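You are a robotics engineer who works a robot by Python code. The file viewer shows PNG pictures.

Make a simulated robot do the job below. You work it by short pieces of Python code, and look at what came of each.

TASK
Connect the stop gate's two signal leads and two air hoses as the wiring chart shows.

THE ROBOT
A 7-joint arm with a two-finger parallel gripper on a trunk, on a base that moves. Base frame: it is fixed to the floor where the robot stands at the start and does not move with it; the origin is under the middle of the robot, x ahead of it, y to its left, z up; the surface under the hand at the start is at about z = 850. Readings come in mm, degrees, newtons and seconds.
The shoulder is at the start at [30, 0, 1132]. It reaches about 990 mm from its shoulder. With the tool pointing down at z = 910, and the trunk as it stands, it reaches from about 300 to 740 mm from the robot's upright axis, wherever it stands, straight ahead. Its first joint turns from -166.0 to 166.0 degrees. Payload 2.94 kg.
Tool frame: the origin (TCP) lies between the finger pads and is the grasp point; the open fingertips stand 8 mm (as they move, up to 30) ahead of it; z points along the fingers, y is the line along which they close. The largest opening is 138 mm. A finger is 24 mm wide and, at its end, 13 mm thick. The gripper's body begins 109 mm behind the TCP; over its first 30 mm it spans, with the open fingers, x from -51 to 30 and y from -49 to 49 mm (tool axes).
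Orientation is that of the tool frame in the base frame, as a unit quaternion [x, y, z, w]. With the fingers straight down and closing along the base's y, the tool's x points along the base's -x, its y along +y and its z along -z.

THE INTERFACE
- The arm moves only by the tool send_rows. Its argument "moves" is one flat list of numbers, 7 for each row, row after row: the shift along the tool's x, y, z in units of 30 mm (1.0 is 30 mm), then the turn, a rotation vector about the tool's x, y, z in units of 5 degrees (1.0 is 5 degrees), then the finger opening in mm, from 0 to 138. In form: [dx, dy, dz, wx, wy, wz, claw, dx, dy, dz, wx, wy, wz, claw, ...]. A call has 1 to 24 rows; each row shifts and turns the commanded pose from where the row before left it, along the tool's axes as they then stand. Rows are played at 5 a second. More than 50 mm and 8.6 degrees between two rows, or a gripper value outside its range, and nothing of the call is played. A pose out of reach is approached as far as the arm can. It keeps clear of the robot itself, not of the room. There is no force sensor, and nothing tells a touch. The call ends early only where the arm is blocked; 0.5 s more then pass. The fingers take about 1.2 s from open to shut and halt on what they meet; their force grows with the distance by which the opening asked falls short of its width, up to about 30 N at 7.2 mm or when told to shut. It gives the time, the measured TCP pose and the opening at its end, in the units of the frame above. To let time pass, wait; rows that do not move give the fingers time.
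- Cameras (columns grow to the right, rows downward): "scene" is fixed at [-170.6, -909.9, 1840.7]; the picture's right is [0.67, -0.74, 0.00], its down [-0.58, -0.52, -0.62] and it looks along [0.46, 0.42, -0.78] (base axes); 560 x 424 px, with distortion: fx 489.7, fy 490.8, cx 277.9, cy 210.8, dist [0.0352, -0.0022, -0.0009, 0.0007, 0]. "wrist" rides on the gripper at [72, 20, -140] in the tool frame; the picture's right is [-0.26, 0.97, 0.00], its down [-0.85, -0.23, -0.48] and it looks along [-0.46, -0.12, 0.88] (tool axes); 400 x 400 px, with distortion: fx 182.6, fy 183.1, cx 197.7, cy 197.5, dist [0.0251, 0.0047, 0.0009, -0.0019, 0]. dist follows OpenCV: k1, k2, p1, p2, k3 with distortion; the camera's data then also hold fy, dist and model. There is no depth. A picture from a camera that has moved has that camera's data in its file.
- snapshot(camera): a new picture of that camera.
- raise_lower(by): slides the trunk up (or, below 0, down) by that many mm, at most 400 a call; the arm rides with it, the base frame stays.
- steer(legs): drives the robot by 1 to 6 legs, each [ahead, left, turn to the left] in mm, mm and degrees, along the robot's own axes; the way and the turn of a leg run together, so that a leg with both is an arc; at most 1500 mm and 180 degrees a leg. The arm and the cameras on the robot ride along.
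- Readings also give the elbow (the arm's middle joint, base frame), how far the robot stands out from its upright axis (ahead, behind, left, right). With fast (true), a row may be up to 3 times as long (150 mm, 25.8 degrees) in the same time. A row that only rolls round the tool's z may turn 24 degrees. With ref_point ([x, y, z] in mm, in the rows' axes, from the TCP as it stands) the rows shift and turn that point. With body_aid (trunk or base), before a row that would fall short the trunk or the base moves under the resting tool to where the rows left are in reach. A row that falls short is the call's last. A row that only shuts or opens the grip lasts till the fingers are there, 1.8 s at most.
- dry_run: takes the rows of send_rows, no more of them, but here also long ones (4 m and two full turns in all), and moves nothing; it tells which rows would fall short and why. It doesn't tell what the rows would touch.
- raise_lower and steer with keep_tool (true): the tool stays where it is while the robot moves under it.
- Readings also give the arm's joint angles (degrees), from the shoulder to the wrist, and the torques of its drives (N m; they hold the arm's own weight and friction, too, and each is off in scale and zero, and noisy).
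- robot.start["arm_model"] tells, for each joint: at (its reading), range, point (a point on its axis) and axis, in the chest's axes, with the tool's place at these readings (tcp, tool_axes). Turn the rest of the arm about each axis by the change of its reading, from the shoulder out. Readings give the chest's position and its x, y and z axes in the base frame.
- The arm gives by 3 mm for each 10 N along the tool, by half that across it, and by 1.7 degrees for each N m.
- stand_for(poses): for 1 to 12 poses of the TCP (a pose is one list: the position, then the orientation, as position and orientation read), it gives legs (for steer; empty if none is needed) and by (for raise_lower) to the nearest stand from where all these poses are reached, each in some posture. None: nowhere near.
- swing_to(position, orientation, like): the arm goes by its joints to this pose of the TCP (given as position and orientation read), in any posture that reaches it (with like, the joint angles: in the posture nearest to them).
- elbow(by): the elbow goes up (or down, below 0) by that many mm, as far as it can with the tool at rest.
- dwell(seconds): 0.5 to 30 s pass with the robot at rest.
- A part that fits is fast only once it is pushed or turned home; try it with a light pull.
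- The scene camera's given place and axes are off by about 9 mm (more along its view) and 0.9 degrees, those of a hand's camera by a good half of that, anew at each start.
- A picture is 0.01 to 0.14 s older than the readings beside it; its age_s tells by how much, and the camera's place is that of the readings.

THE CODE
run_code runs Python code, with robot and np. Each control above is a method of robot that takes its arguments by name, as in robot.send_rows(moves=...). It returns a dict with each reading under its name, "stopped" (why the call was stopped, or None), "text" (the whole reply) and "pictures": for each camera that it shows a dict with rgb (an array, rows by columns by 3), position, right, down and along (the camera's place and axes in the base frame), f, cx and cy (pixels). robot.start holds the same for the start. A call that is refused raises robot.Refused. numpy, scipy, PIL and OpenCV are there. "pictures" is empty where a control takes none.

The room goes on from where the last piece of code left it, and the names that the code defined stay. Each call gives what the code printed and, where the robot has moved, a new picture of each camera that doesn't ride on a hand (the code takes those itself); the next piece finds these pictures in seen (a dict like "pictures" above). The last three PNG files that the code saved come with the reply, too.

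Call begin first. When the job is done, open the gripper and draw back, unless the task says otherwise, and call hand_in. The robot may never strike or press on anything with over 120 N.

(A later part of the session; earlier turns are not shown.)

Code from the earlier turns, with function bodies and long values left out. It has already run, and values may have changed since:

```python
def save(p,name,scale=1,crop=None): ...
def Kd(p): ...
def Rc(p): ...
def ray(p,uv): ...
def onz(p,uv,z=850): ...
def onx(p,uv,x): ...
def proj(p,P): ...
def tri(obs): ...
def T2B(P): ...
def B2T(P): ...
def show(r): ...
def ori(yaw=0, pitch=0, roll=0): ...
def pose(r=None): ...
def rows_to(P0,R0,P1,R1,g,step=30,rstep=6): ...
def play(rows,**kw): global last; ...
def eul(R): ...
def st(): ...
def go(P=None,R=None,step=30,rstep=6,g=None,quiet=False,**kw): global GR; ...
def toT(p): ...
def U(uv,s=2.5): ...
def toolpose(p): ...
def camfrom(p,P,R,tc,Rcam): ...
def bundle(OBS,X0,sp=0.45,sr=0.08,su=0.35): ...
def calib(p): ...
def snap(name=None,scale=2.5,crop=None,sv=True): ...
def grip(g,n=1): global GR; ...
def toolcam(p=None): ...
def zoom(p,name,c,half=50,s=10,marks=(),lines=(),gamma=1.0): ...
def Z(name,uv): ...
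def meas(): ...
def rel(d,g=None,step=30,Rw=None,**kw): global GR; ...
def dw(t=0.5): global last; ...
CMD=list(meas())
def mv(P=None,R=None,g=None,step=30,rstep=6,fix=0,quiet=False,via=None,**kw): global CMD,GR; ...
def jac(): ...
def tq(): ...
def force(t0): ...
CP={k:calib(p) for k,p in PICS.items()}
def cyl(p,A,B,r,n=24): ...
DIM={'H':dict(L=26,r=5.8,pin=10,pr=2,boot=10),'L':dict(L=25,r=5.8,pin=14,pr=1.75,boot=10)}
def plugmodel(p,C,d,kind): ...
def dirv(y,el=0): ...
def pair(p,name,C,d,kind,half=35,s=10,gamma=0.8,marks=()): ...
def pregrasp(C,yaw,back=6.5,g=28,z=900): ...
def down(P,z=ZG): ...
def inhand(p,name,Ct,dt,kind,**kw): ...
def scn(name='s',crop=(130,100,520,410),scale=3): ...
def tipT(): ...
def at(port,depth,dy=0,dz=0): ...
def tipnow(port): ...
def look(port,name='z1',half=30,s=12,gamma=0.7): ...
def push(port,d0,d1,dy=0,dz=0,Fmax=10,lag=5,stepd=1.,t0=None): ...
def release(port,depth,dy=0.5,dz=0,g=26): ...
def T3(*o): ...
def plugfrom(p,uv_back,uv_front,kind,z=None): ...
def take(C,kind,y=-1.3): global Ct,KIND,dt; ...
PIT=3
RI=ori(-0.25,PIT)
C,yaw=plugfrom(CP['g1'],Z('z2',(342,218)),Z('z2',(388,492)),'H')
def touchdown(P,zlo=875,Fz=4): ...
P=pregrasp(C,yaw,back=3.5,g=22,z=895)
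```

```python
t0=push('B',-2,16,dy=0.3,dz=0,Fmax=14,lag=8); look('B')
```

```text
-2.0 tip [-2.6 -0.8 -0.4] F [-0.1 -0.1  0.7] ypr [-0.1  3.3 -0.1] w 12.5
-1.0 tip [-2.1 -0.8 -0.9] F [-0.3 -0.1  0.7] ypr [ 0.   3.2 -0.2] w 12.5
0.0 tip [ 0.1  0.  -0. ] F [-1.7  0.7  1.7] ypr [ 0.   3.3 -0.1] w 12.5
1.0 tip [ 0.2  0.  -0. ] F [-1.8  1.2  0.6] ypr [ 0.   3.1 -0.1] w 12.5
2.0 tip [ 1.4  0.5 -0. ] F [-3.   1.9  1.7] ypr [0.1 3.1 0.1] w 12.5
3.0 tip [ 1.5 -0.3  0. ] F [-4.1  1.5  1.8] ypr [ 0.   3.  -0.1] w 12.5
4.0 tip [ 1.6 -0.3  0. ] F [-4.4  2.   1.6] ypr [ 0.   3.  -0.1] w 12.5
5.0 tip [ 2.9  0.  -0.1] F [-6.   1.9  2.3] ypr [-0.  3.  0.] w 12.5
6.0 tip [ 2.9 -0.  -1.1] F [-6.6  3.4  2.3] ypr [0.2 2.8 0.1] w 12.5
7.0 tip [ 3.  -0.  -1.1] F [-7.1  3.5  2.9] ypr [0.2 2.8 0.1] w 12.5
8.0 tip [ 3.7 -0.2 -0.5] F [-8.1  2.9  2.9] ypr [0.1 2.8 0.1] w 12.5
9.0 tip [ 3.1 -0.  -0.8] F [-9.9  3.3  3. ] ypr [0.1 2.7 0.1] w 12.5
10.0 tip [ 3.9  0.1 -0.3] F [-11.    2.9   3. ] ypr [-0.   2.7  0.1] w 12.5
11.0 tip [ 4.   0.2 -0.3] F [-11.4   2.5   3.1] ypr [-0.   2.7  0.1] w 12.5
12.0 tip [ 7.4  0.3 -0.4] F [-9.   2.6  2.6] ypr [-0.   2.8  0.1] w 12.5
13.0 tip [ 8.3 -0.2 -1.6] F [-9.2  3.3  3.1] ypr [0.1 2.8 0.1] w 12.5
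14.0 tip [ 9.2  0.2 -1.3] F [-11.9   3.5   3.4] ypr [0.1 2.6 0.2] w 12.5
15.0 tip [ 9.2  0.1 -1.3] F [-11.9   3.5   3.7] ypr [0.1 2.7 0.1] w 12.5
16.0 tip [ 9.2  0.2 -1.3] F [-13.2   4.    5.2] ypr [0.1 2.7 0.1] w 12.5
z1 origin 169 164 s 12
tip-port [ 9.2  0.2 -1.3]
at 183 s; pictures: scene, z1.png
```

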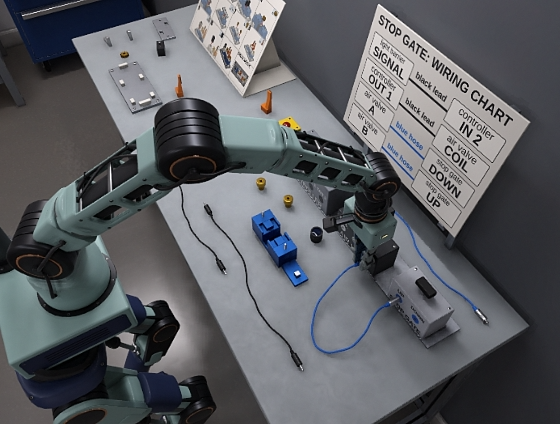

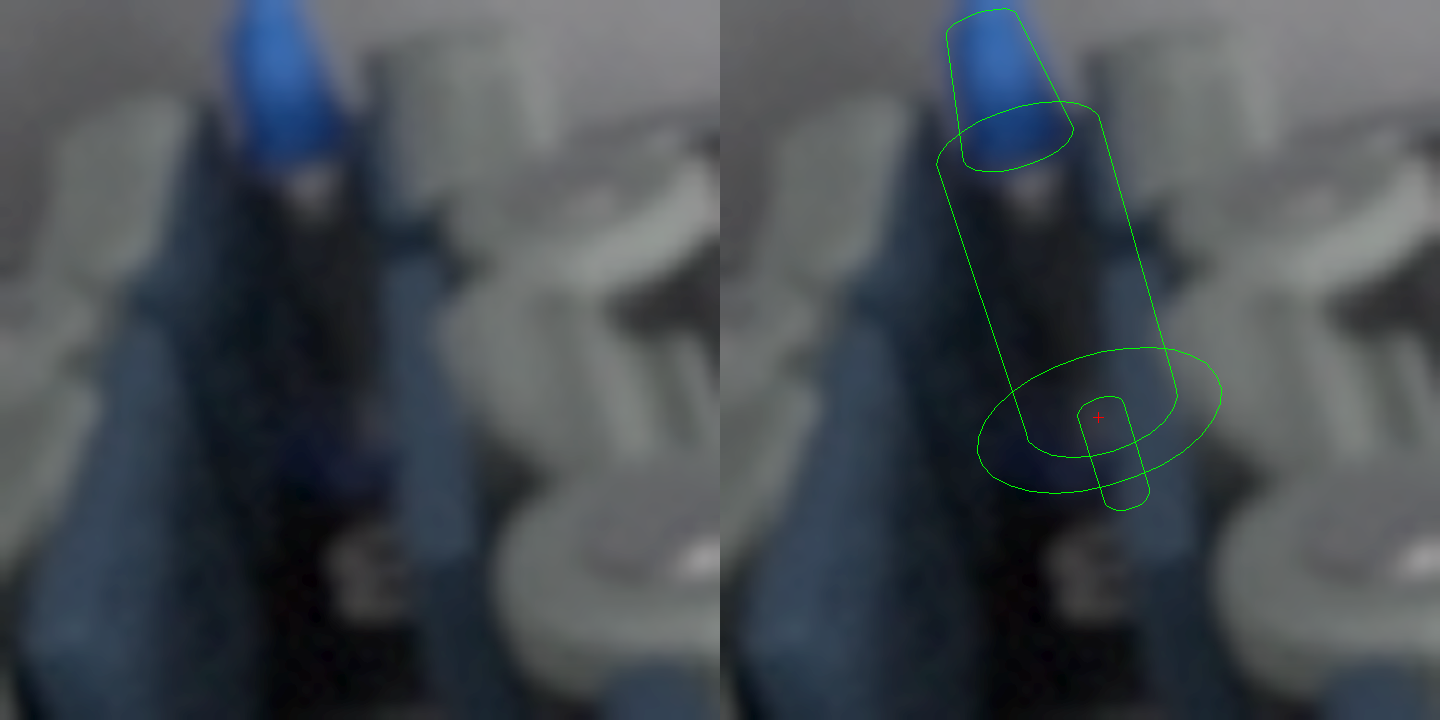

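```python
push('B',17,21,dy=0.8,dz=0,t0=t0,Fmax=17,lag=11)
push('B',11,5,dy=0.3,dz=0,t0=t0,Fmax=100,lag=6,stepd=-2)
e=tipnow('B')
if e[0]>8:
    release('B',9.5,0.3,0)
    mv([545,-520,960],ori(0,20),g=100); snap('w1')
```

```text
17.0 tip [ 8.4 -0.4 -1.2] F [-16.8   2.8   7.6] ypr [-0.   2.3  0.2] w 12.5
18.0 tip [ 8.6 -0.4 -1.3] F [-18.    3.8   7.1] ypr [-0.1  2.3  0. ] w 12.5
11.0 tip [ 8.4 -0.5 -1. ] F [-5.3  2.6  3.9] ypr [ 0.1  3.  -0.1] w 12.5
9.0 tip [ 9.2  0.2 -1. ] F [-2.3  2.7  1.6] ypr [ 0.   3.1 -0.1] w 12.5
7.0 tip [ 8.8 -0.1 -1.6] F [4.8 1.8 0.1] ypr [ 0.   3.7 -0.1] w 12.5
5.0 tip [ 9.3  0.2 -1. ] F [ 6.7  0.9 -0.6] ypr [ 0.1  3.8 -0.1] w 12.5
t 190.8 P [ 545.  -522.5  959.9] err [ 0.  -2.5 -0.1] ypr [ 0.1 20.3  0.2] w 99.6 q [47.8, 29.9, 24.3, 106.3, -5.0, 28.1, -23.9]
at 191 s; pictures: scene, w1.png
```

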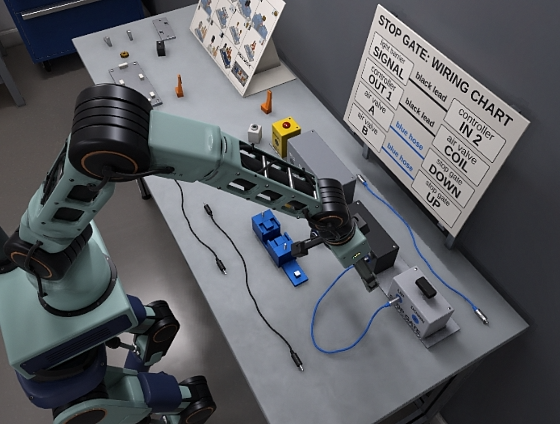

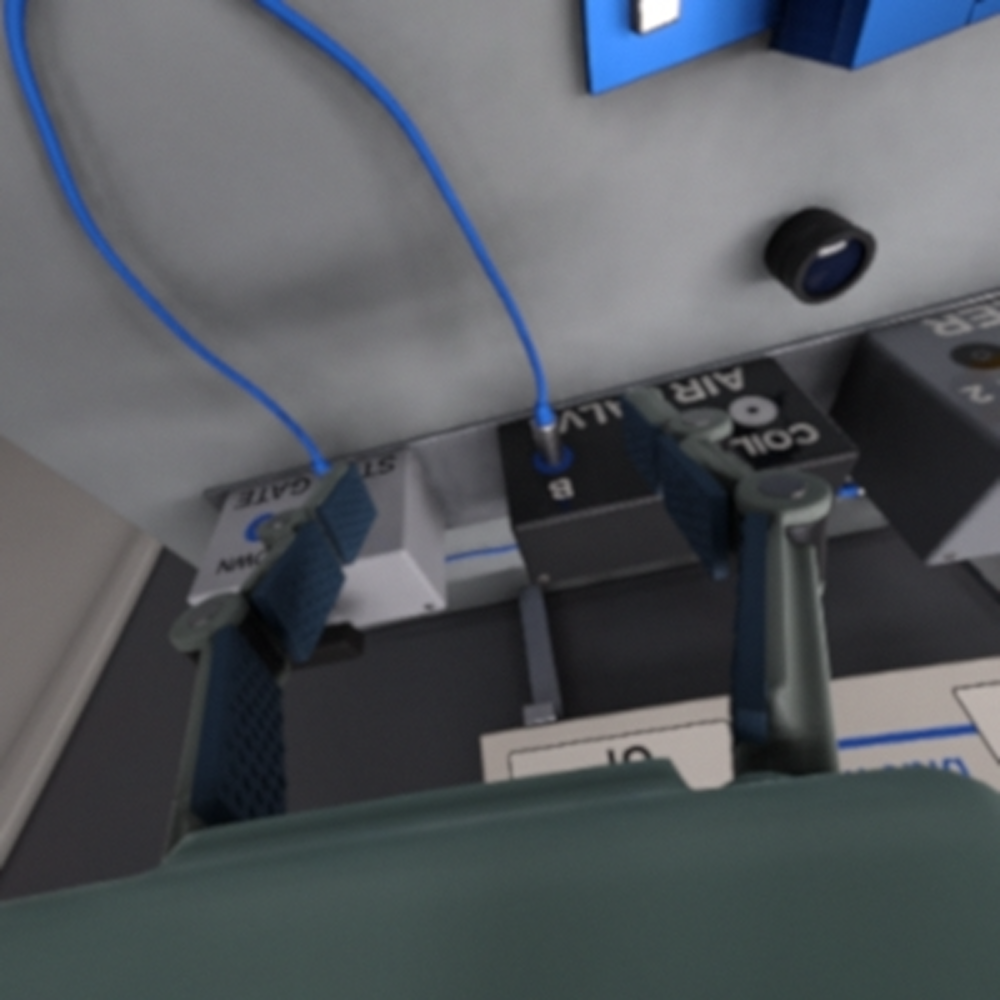

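```python
mv([357,-635,905],ori(-90,PIT),g=50,via=[([430,-590,1000],ori(-50,PIT)),([357,-635,960],ori(-90,PIT))],fix=1); snap('g1'); zoom(CP['g1'],'z1',(190,150),40,10);
```

```text
t 195.3 P [ 358.5 -635.3  904.9] err [ 1.5 -0.3 -0.1] ypr [-89.9   3.    0.1] w 49.8 q [41.1, 29.9, -4.7, 111.1, 0.5, 37.0, 44.9]
z1 origin 150 110 s 10
at 195 s; pictures: scene, g1.png, z1.png
```

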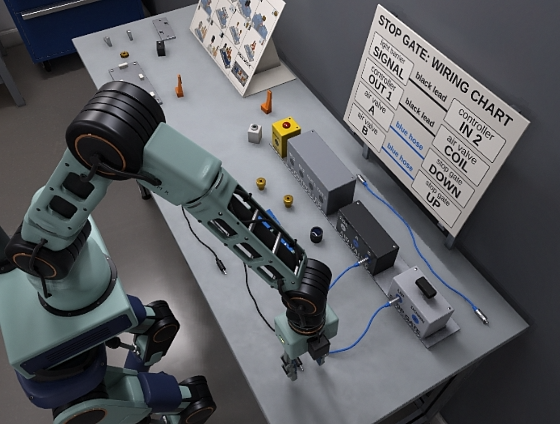

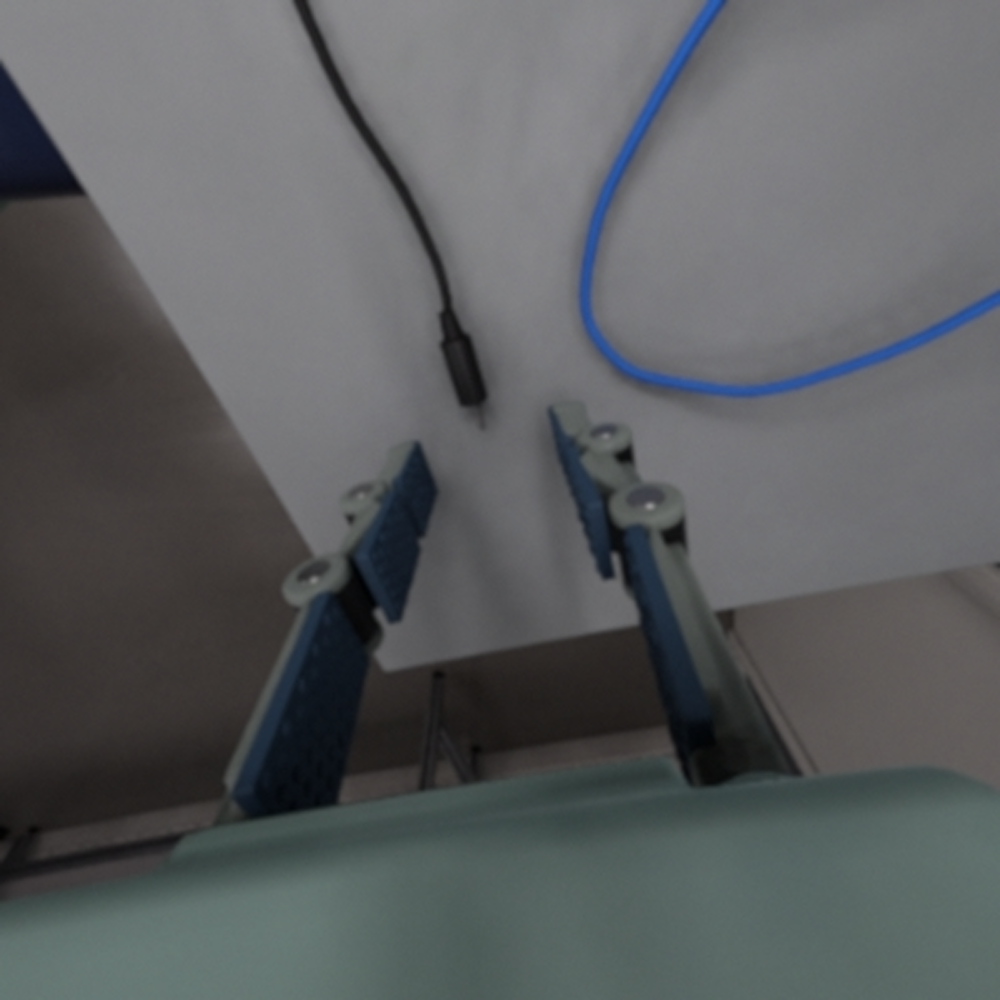

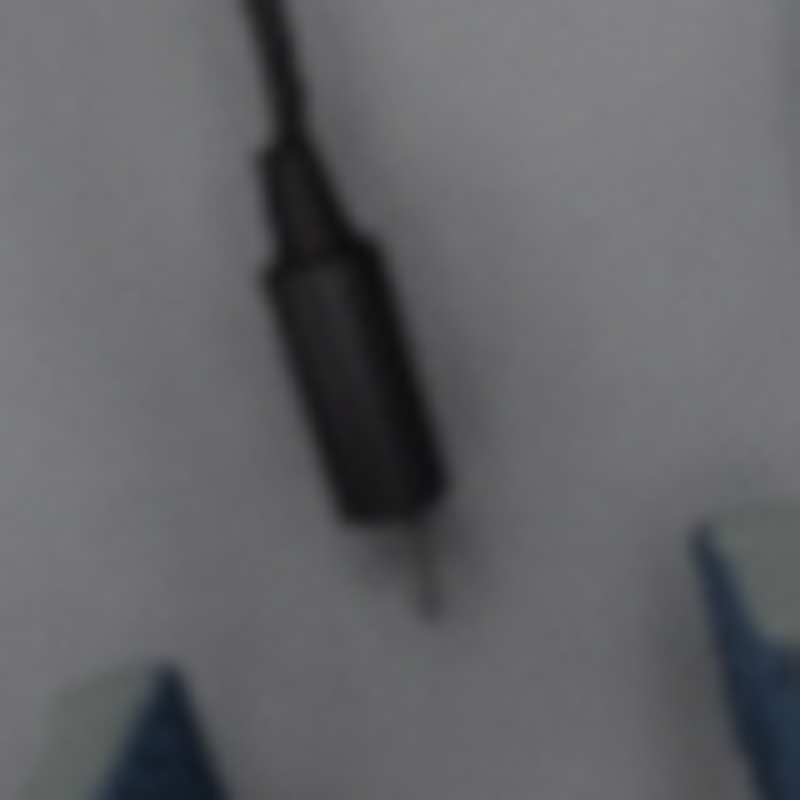

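```python
ZA=856.5
C,yaw=plugfrom(CP['g1'],Z('z1',(320,258)),Z('z1',(394,503)),'L'); print(onz(CP['g1'],Z('z1',(430,620)),ZA), onz(CP['g1'],Z('z1',(305,395)),ZA), onz(CP['g1'],Z('z1',(413,363)),ZA))
DIM['L'].update(L=25.5,r=6.0,pin=14)
pair(CP['g1'],'z1',C,dirv(yaw),'L')
P=pregrasp(C,yaw,back=4,g=24,z=895); t0=touchdown(P)
snap('g3',sv=False); pair(CP['g3'],'z2',C,dirv(yaw),'L')
```

```text
back [ 354.2 -596.5  856.5] front [ 354.1 -622.   856.5] len 25.5 yaw -90.2 C [ 354.1 -609.5  856.5]
[ 354.1 -635.6  856.5] [ 348.7 -608.8  856.5] [ 360.  -608.6  856.5]
z1 origin 150 113 s 10
t 197.3 P [ 353.1 -605.1  894. ] err [-1.   0.4 -1. ] ypr [-90.3   3.1   0. ] w 24.1 q [38.2, 28.5, -5.2, 116.4, 0.4, 33.1, 47.8]
881.0 [ 354.5 -606.6  880.2] [ 0.2 -0.2 -0.5]
880.0 [ 354.5 -606.1  879.7] [-0.1 -0.1 -0.2]
879.0 [ 354.6 -606.   879.6] [-0.3  0.1  2.9]
878.0 [ 354.5 -606.   879.6] [ 0.5 -0.4  6.8]
z2 origin 162 149 s 10
at 201 s; pictures: scene, z1.png, z2.png
```

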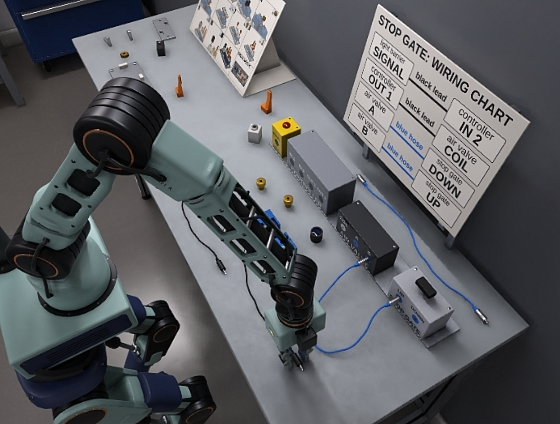

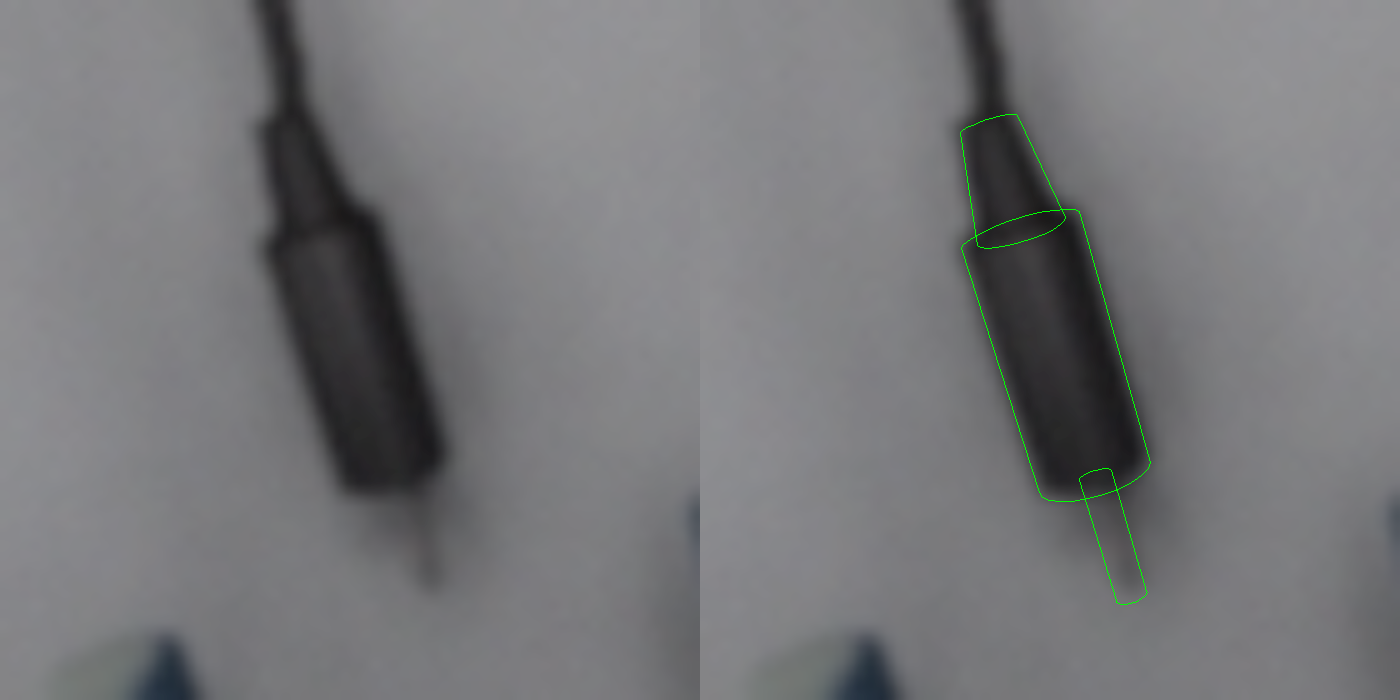

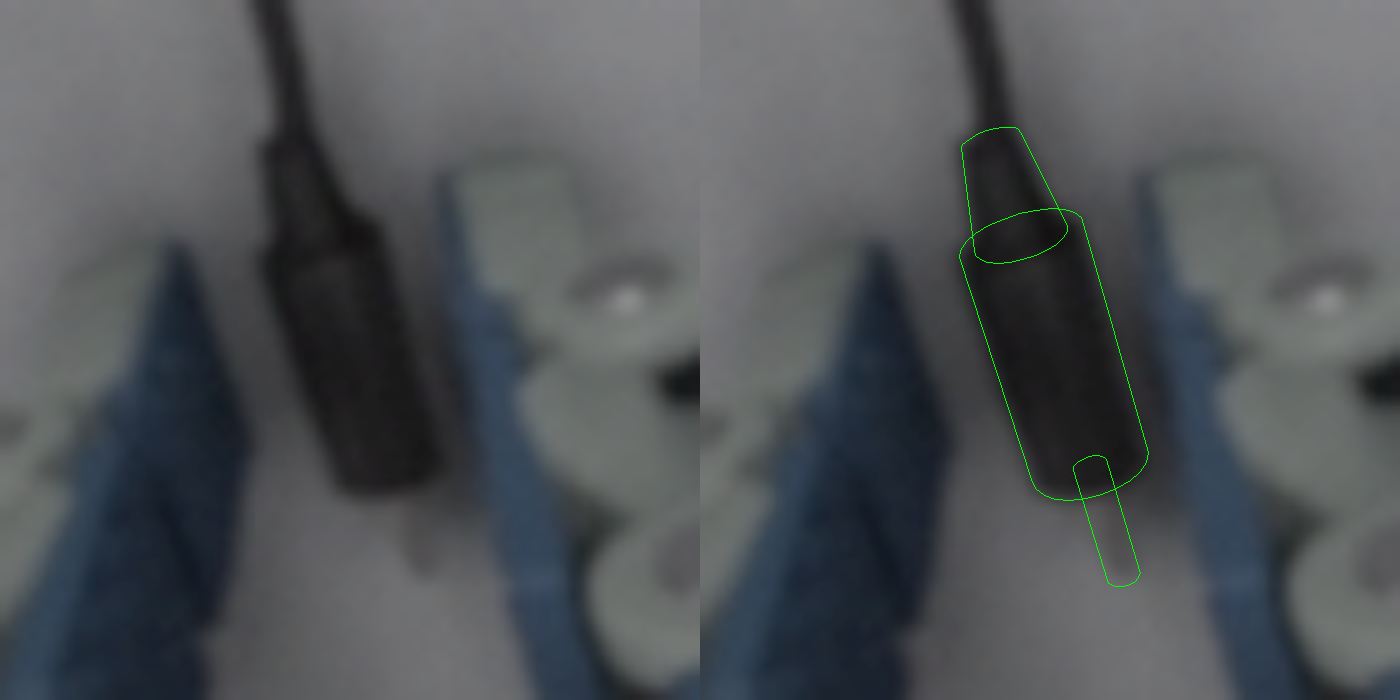

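```python
DIM['L'].update(L=25,r=5.7,pin=14); ZA=856.3
mv(CMD[0]+[0,0,1],quiet=True); grip(9); take(C-0.3*dirv(yaw),'L')
```

```text
w 12.8 Ct [-2.7 -1.3 22.1] dt [-0.999, 0.0, 0.052] [ 354.5 -605.4  878.3]
t 204.3 P [ 354.3 -605.3  904. ] err [ 0.2  0.2 -0. ] ypr [-90.2   2.9   0.1] w 12.8 q [38.0, 27.5, -5.5, 115.9, 0.6, 34.7, 47.6]
z2 origin 166 155 s 12
at 204 s; pictures: scene, z2.png
```

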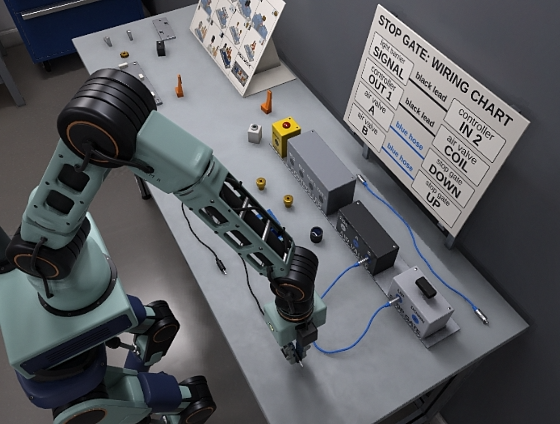

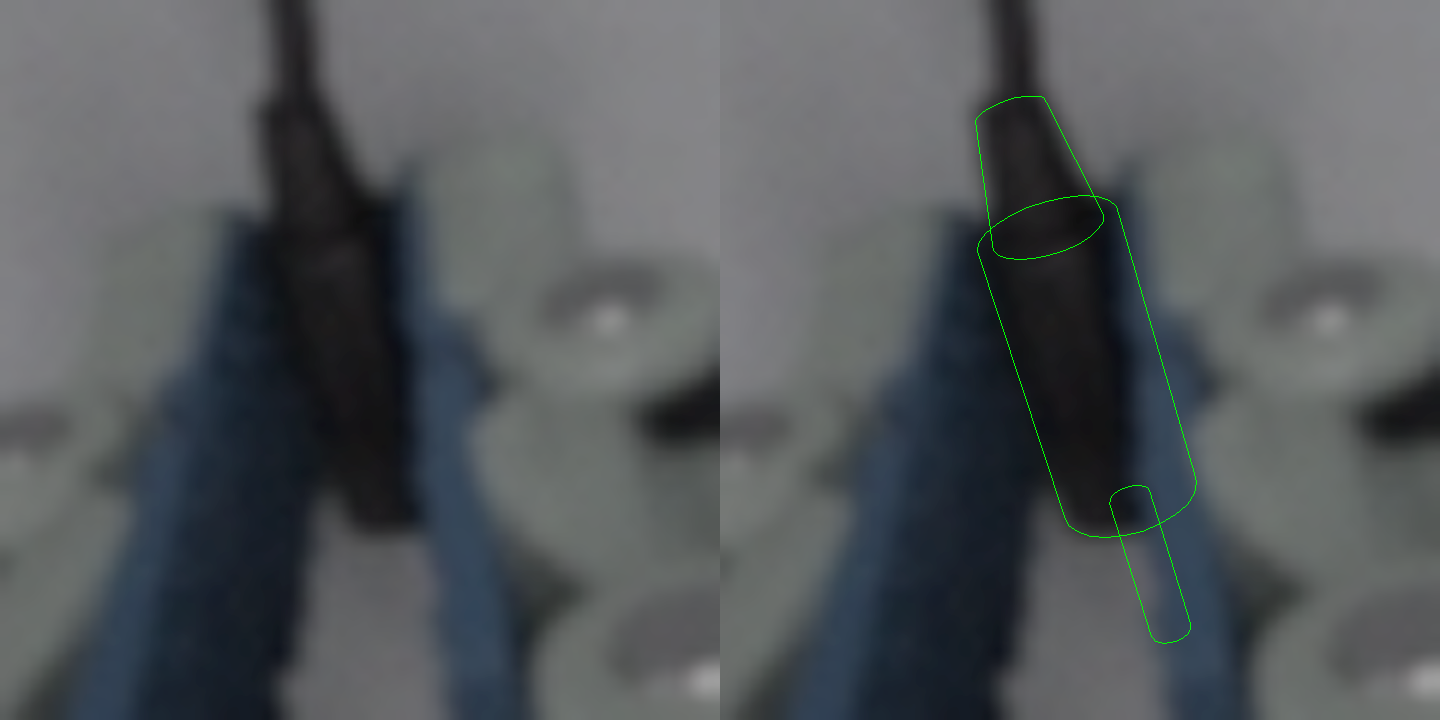

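```python
mv([470,-425,1175],ori(-50,PIT),via=[([355,-590,980],None),([360,-550,1075],None),([400,-490,1150],ori(-75,PIT))],step=18); scn(); snap('w1')
```

```text
t 209.3 P [ 469.7 -424.6 1175.9] err [-0.3  0.4  0.9] ypr [-50.1   2.8   0.2] w 12.8 q [19.7, 9.5, 5.1, 91.6, -2.4, 76.6, 36.5]
at 210 s; pictures: scene, s.png, w1.png
```

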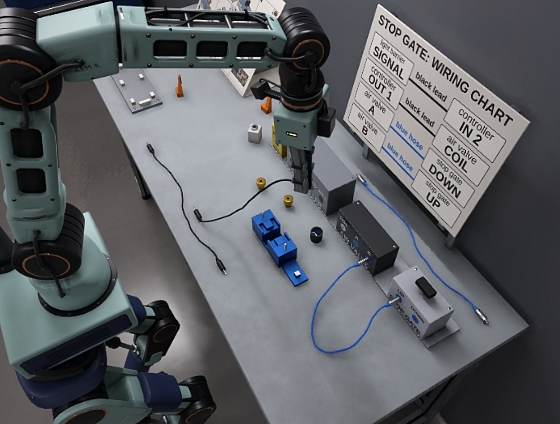

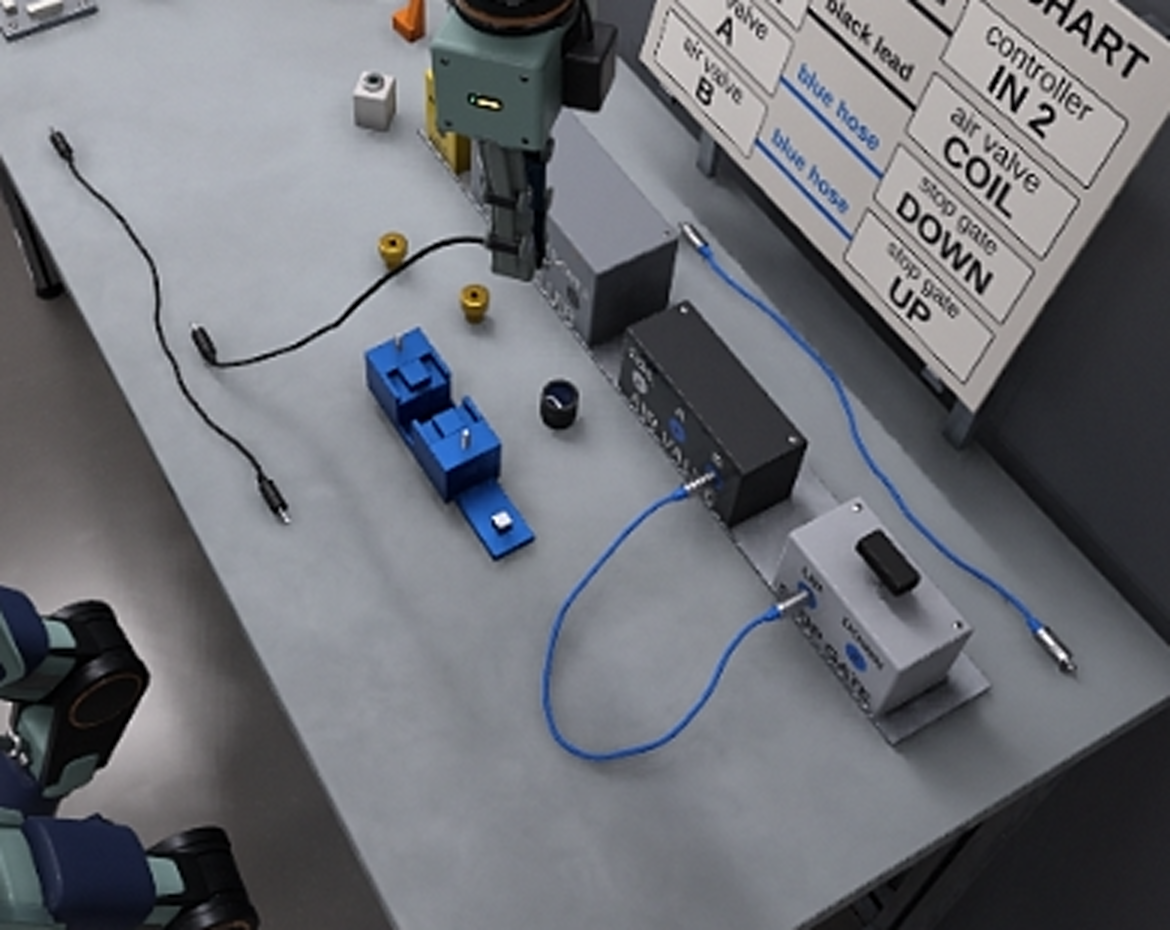

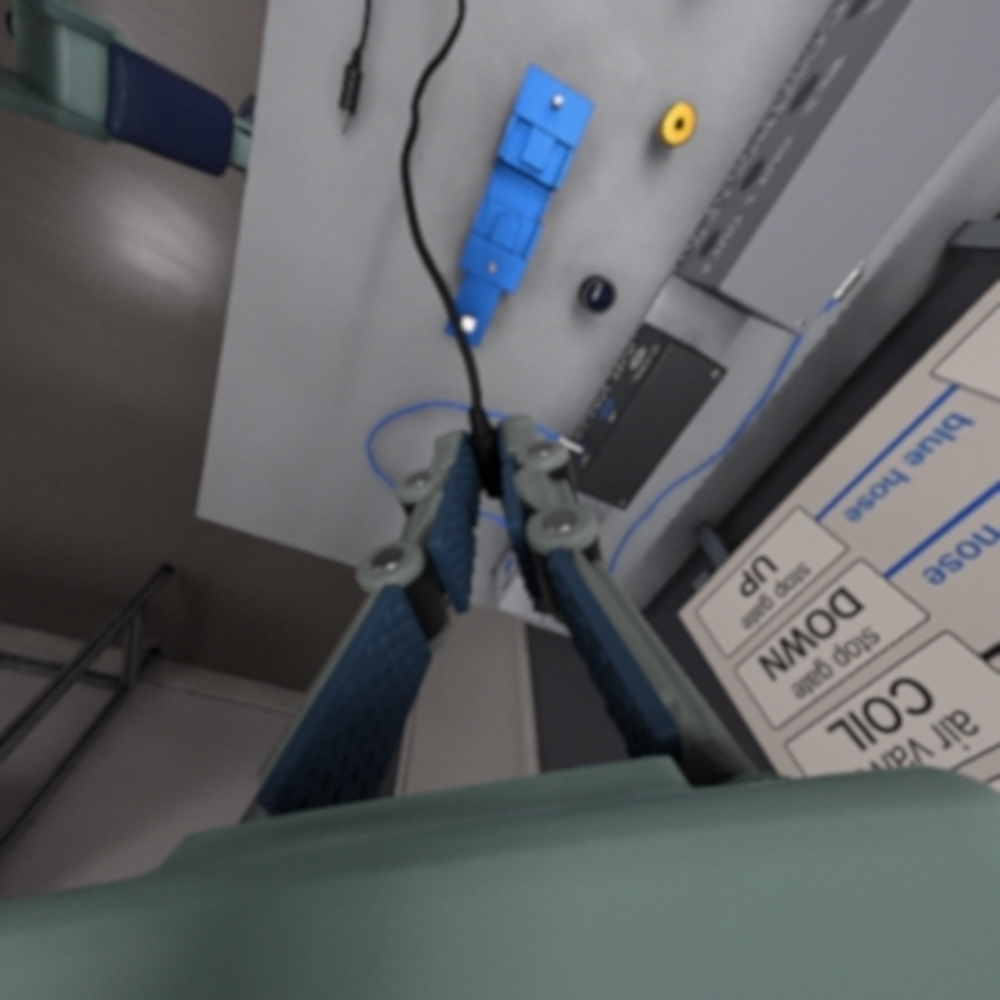

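```python
mv([558,-402,990],RI,via=[([570,-410,1130],ori(-20,PIT)),([565,-405,1060],RI)],step=15); scn('s1')
mv(at('COIL',-12),RI,step=10,fix=1); scn('s2'); snap('w1')
```

```text
t 214.3 P [ 559.  -400.1  990.2] err [1.  1.9 0.2] ypr [-0.5  3.3  0. ] w 12.8 q [22.5, 30.8, 15.0, 93.3, -8.7, 53.9, -3.8]
t 217.2 P [ 562.4 -398.4  919.3] err [-0.3  0.5  1.7] ypr [0.  2.8 0.2] w 12.8 q [21.2, 37.5, 13.5, 95.1, -10.3, 45.8, -3.1]
at 217 s; pictures: scene, s1.png, s2.png, w1.png
```

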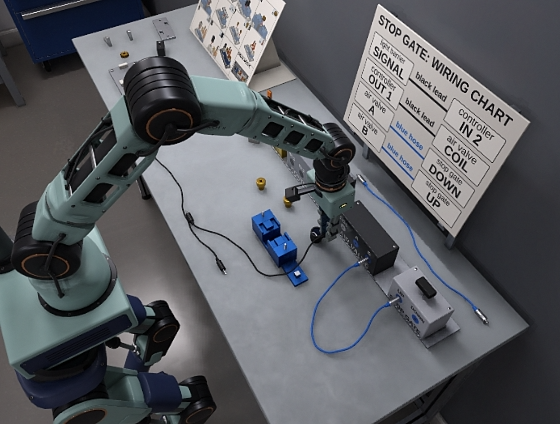

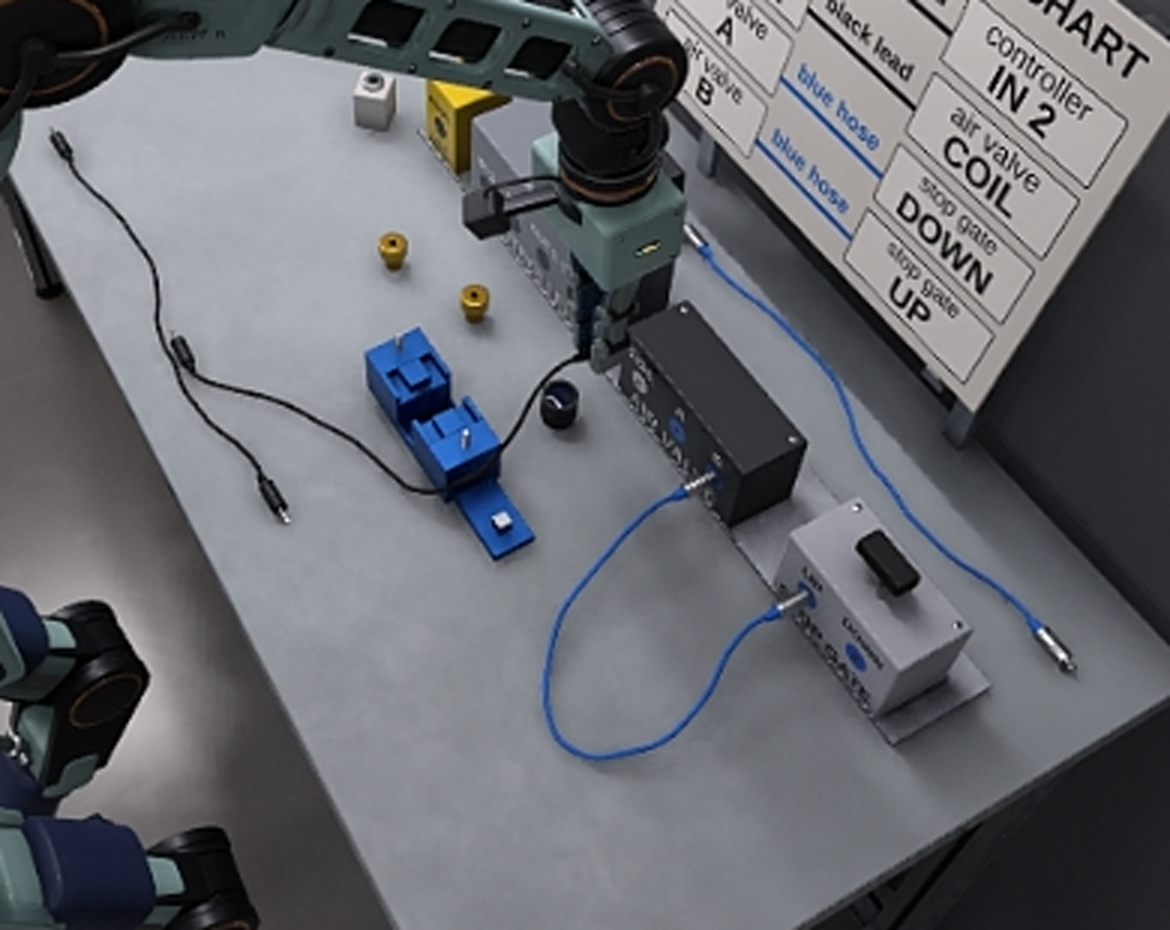

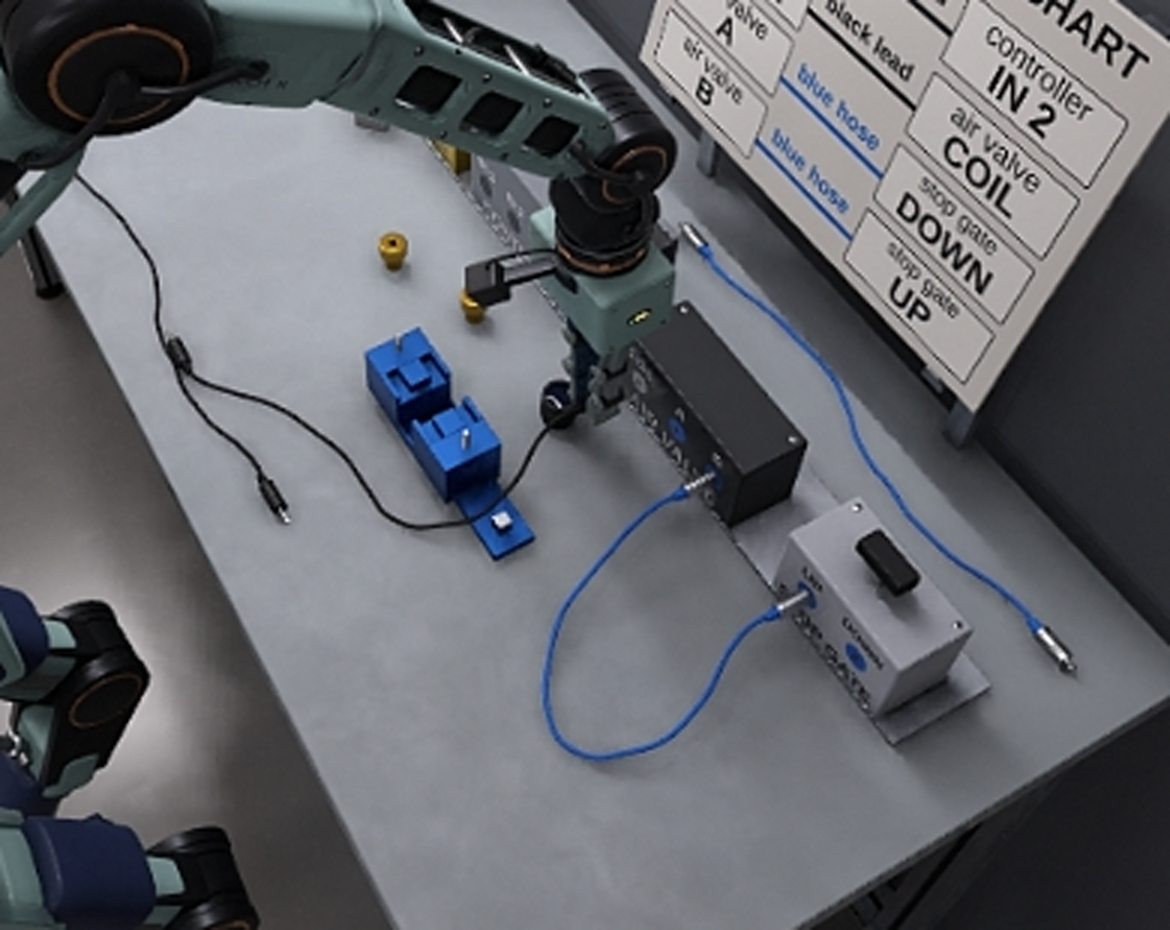

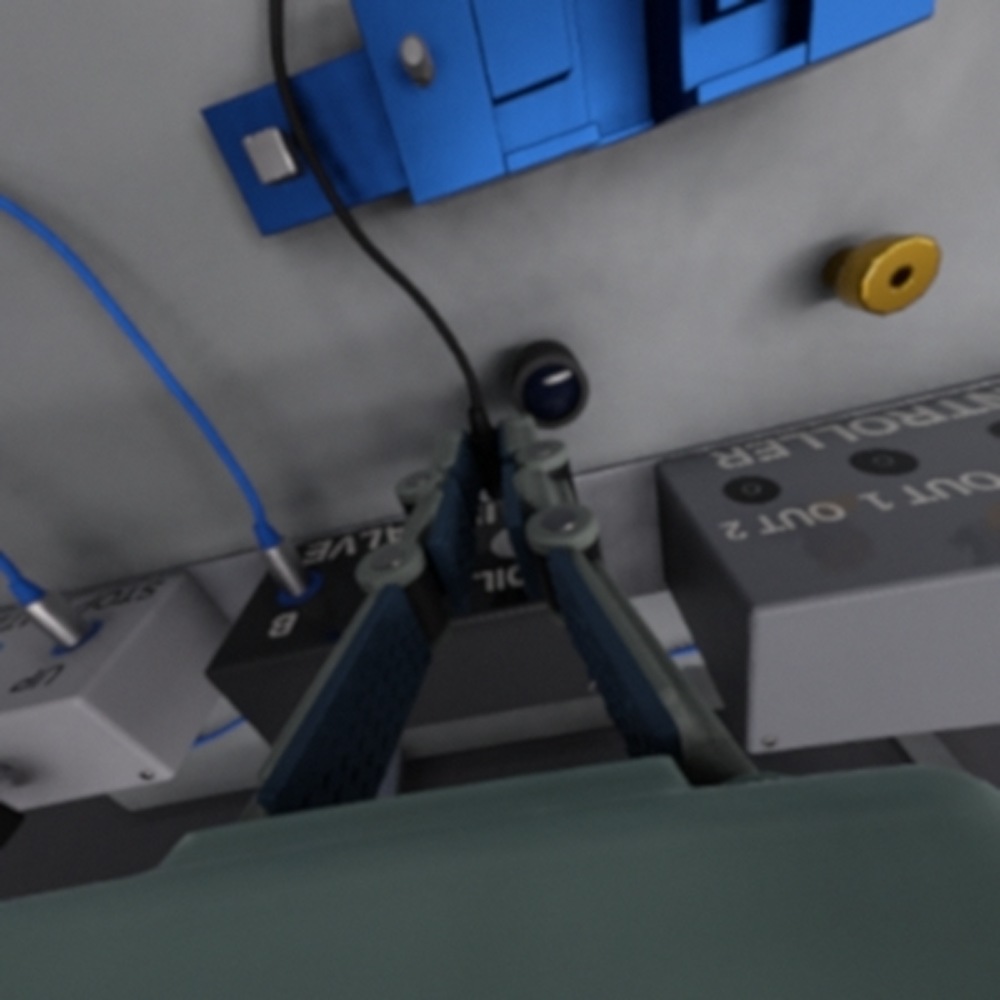

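```python
mv(at('COIL',-4),RI,step=4,fix=2); look('COIL','z1')
t0=push('COIL',-2,20,dy=0.2,dz=-0.5,Fmax=14,lag=8); look('COIL','z2')
```

```text
t 219.1 P [ 569.8 -399.4  917.1] err [-0.8 -0.5 -0.6] ypr [-0.4  3.  -0.4] w 12.8 q [20.1, 38.5, 12.7, 93.6, -10.8, 46.1, -1.9]
z1 origin 169 162 s 12
tip-port [-4.8 -0.7 -0.6]
-2.0 tip [-2.8 -0.9 -0.3] F [-0.5  0.2  0.9] ypr [-0.5  3.  -0.3] w 12.8
-1.0 tip [-1.3 -1.4 -0.9] F [0.  0.3 0.8] ypr [-0.5  3.  -0.3] w 12.8
0.0 tip [-0.1  0.  -1.1] F [-0. -0.  0.] ypr [-0.5  3.  -0.3] w 12.8
1.0 tip [ 0.6 -0.7 -0.7] F [-0.1 -0.   0. ] ypr [-0.5  3.  -0.3] w 12.8
2.0 tip [ 0.7 -0.1 -1.5] F [-0.1  0.5  0.5] ypr [-0.5  3.  -0.3] w 12.8
3.0 tip [ 0.6 -0.2 -1.5] F [-0.3  0.3  0.4] ypr [-0.5  3.  -0.3] w 12.8
4.0 tip [ 1.3  0.  -0.9] F [-2.6  0.1  1.5] ypr [-0.5  2.9 -0.4] w 12.8
5.0 tip [ 2.7  0.1 -0.7] F [-2.5 -0.3  3.3] ypr [-0.6  3.2 -0.5] w 12.8
6.0 tip [ 4.2  0.2 -0.9] F [-2.9 -0.4  3.3] ypr [-0.5  3.  -0.4] w 12.8
7.0 tip [ 4.7 -0.2 -0.8] F [-3.6 -0.   2.9] ypr [-0.5  3.  -0.4] w 12.8
8.0 tip [ 5.3  0.  -0.2] F [-4.1  0.   2.7] ypr [-0.5  3.  -0.4] w 12.8
9.0 tip [ 6.9  0.5 -1.1] F [-2.9 -0.3  2.4] ypr [-0.6  2.8 -0.3] w 12.8
10.0 tip [ 7.4  0.5 -1. ] F [-4.4 -0.3  2.1] ypr [-0.6  2.8 -0.3] w 12.8
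11.0 tip [ 8.2 -0.1 -0.5] F [-5.  -0.1  1.9] ypr [-0.4  3.  -0.3] w 12.8
12.0 tip [ 9.2  0.  -0.6] F [-6.5  0.4  3.8] ypr [-0.4  3.  -0.3] w 12.8
13.0 tip [9.3 0.2 0.3] F [-8.4 -0.4  5.2] ypr [-0.5  2.9 -0.4] w 12.8
14.0 tip [ 9.5 -0.3 -0.3] F [-9.4 -0.4  5.4] ypr [-0.5  2.7 -0.3] w 12.8
15.0 tip [ 9.5 -0.3 -0.3] F [-9.5  0.3  5.4] ypr [-0.5  2.7 -0.3] w 12.8
16.0 tip [10.   0.5 -1.3] F [-10.3  -0.7   5.4] ypr [-0.6  2.6 -0.4] w 12.8
17.0 tip [10.6 -0.  -0.7] F [-11.6  -0.8   5.2] ypr [-0.6  2.5 -0.5] w 12.8
18.0 tip [10.6 -0.  -0.7] F [-12.   -0.3   5.2] ypr [-0.6  2.5 -0.5] w 12.8
19.0 tip [14.3  0.  -1. ] F [-9.7  0.9  5. ] ypr [-0.3  2.6 -0.4] w 12.8
20.0 tip [14.3  0.  -1. ] F [-9.9  0.8  5.2] ypr [-0.3  2.6 -0.4] w 12.8
z2 origin 169 162 s 12
tip-port [14.3  0.  -1. ]
at 229 s; pictures: scene, z1.png, z2.png
```

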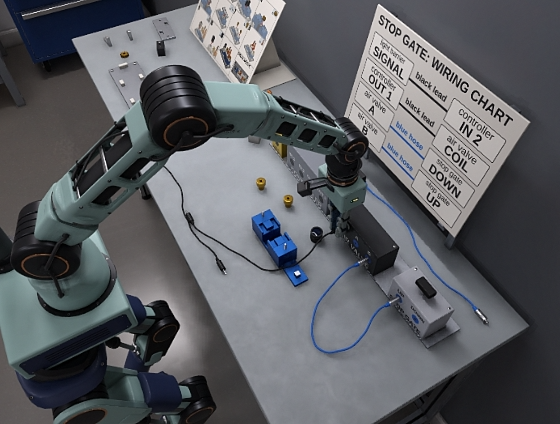

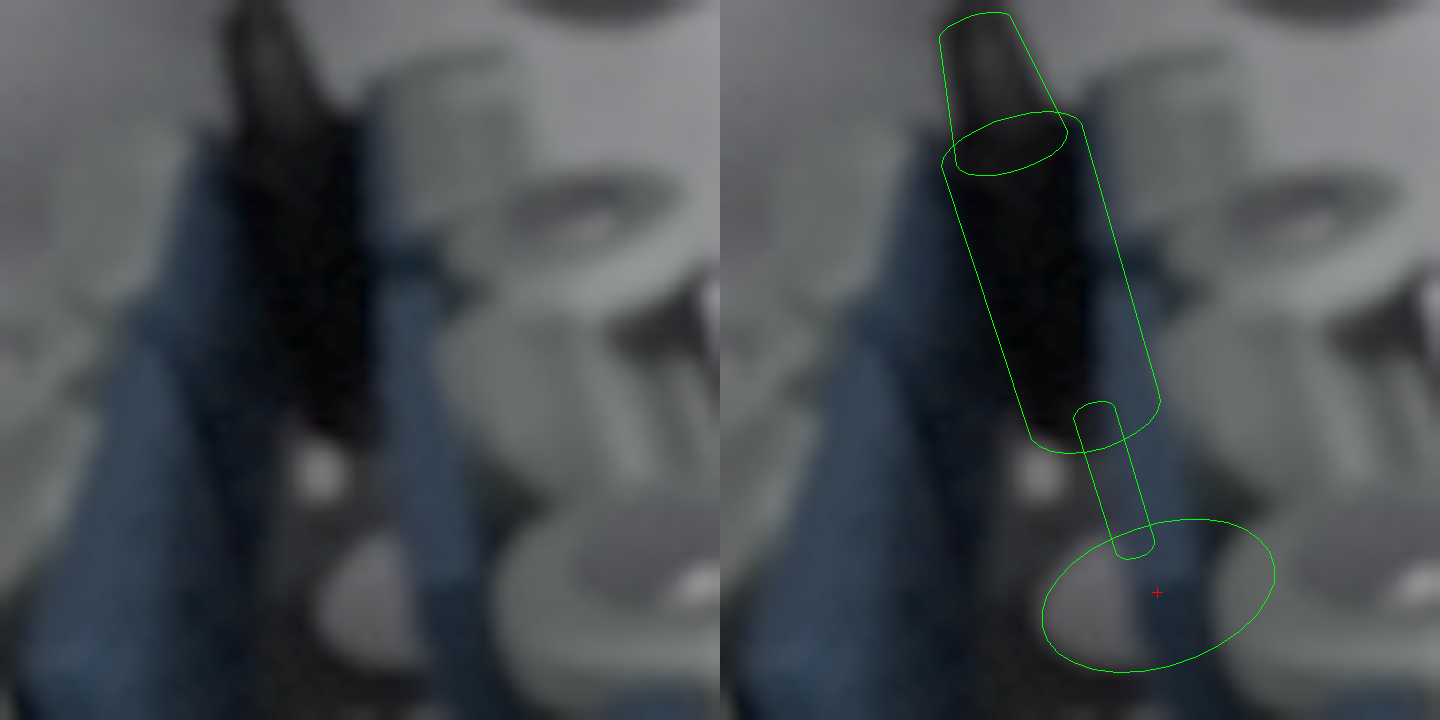

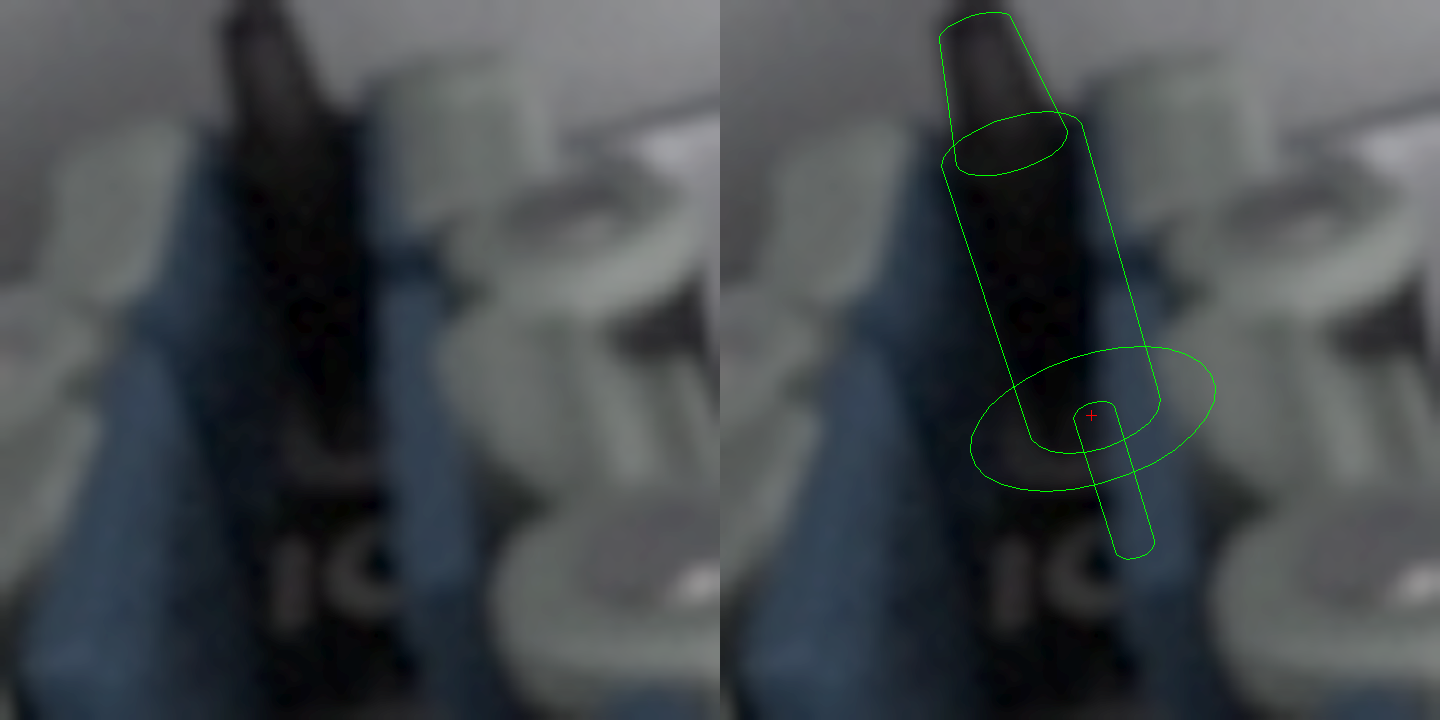

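```python
push('COIL',21,26,dy=0.2,dz=0.3,t0=t0,Fmax=16,lag=11)
push('COIL',17,11,dy=0.2,dz=0,t0=t0,Fmax=100,lag=6,stepd=-2)
e=tipnow('COIL')
if e[0]>13:
    release('COIL',15.5,0.2,0)
    mv([545,-400,965],ori(0,15),g=100); snap('w1')
    mv([325,-205,915],ori(90,PIT),g=60,via=[([420,-300,1010],ori(50,PIT)),([335,-210,980],ori(90,PIT))],fix=1); snap('g1'); scn()
```

```text
21.0 tip [14.3  0.  -1. ] F [-11.1   1.    3.3] ypr [-0.3  2.5 -0.4] w 12.8
22.0 tip [14.1  0.1 -0.2] F [-14.    0.8   4. ] ypr [-0.3  2.4 -0.3] w 12.8
23.0 tip [15.2 -0.4 -0.2] F [-15.7   1.    4.4] ypr [-0.3  2.4 -0.3] w 12.8
24.0 tip [15.2 -0.4 -0.3] F [-17.9   1.7   6.1] ypr [-0.3  2.3 -0.3] w 12.8
17.0 tip [14.5 -0.2 -0.2] F [-5.5  1.1  3.6] ypr [-0.4  3.  -0.3] w 12.8
15.0 tip [14.4 -0.2 -0.3] F [-2.5  0.3  1.3] ypr [-0.4  3.  -0.3] w 12.8
13.0 tip [14.6 -0.6 -0.2] F [2.2 0.5 0.6] ypr [-0.4  3.2 -0.3] w 12.8
11.0 tip [14.8  0.1 -0.4] F [ 6.9  0.3 -0.7] ypr [-0.3  3.6 -0.4] w 12.8
t 236.1 P [ 544.7 -401.7  963.7] err [-0.3 -1.7 -1.3] ypr [-0.4 14.9 -0.2] w 99.6 q [26.5, 25.0, 16.4, 110.0, -8.1, 31.4, -5.1]
t 240.6 P [ 324.3 -204.9  913.1] err [-0.7  0.1 -1.9] ypr [89.9  2.8 -0. ] w 59.6 q [22.1, 15.4, 40.3, 139.7, -15.3, 28.5, -58.8]
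at 241 s; pictures: scene, w1.png, g1.png, s.png
```

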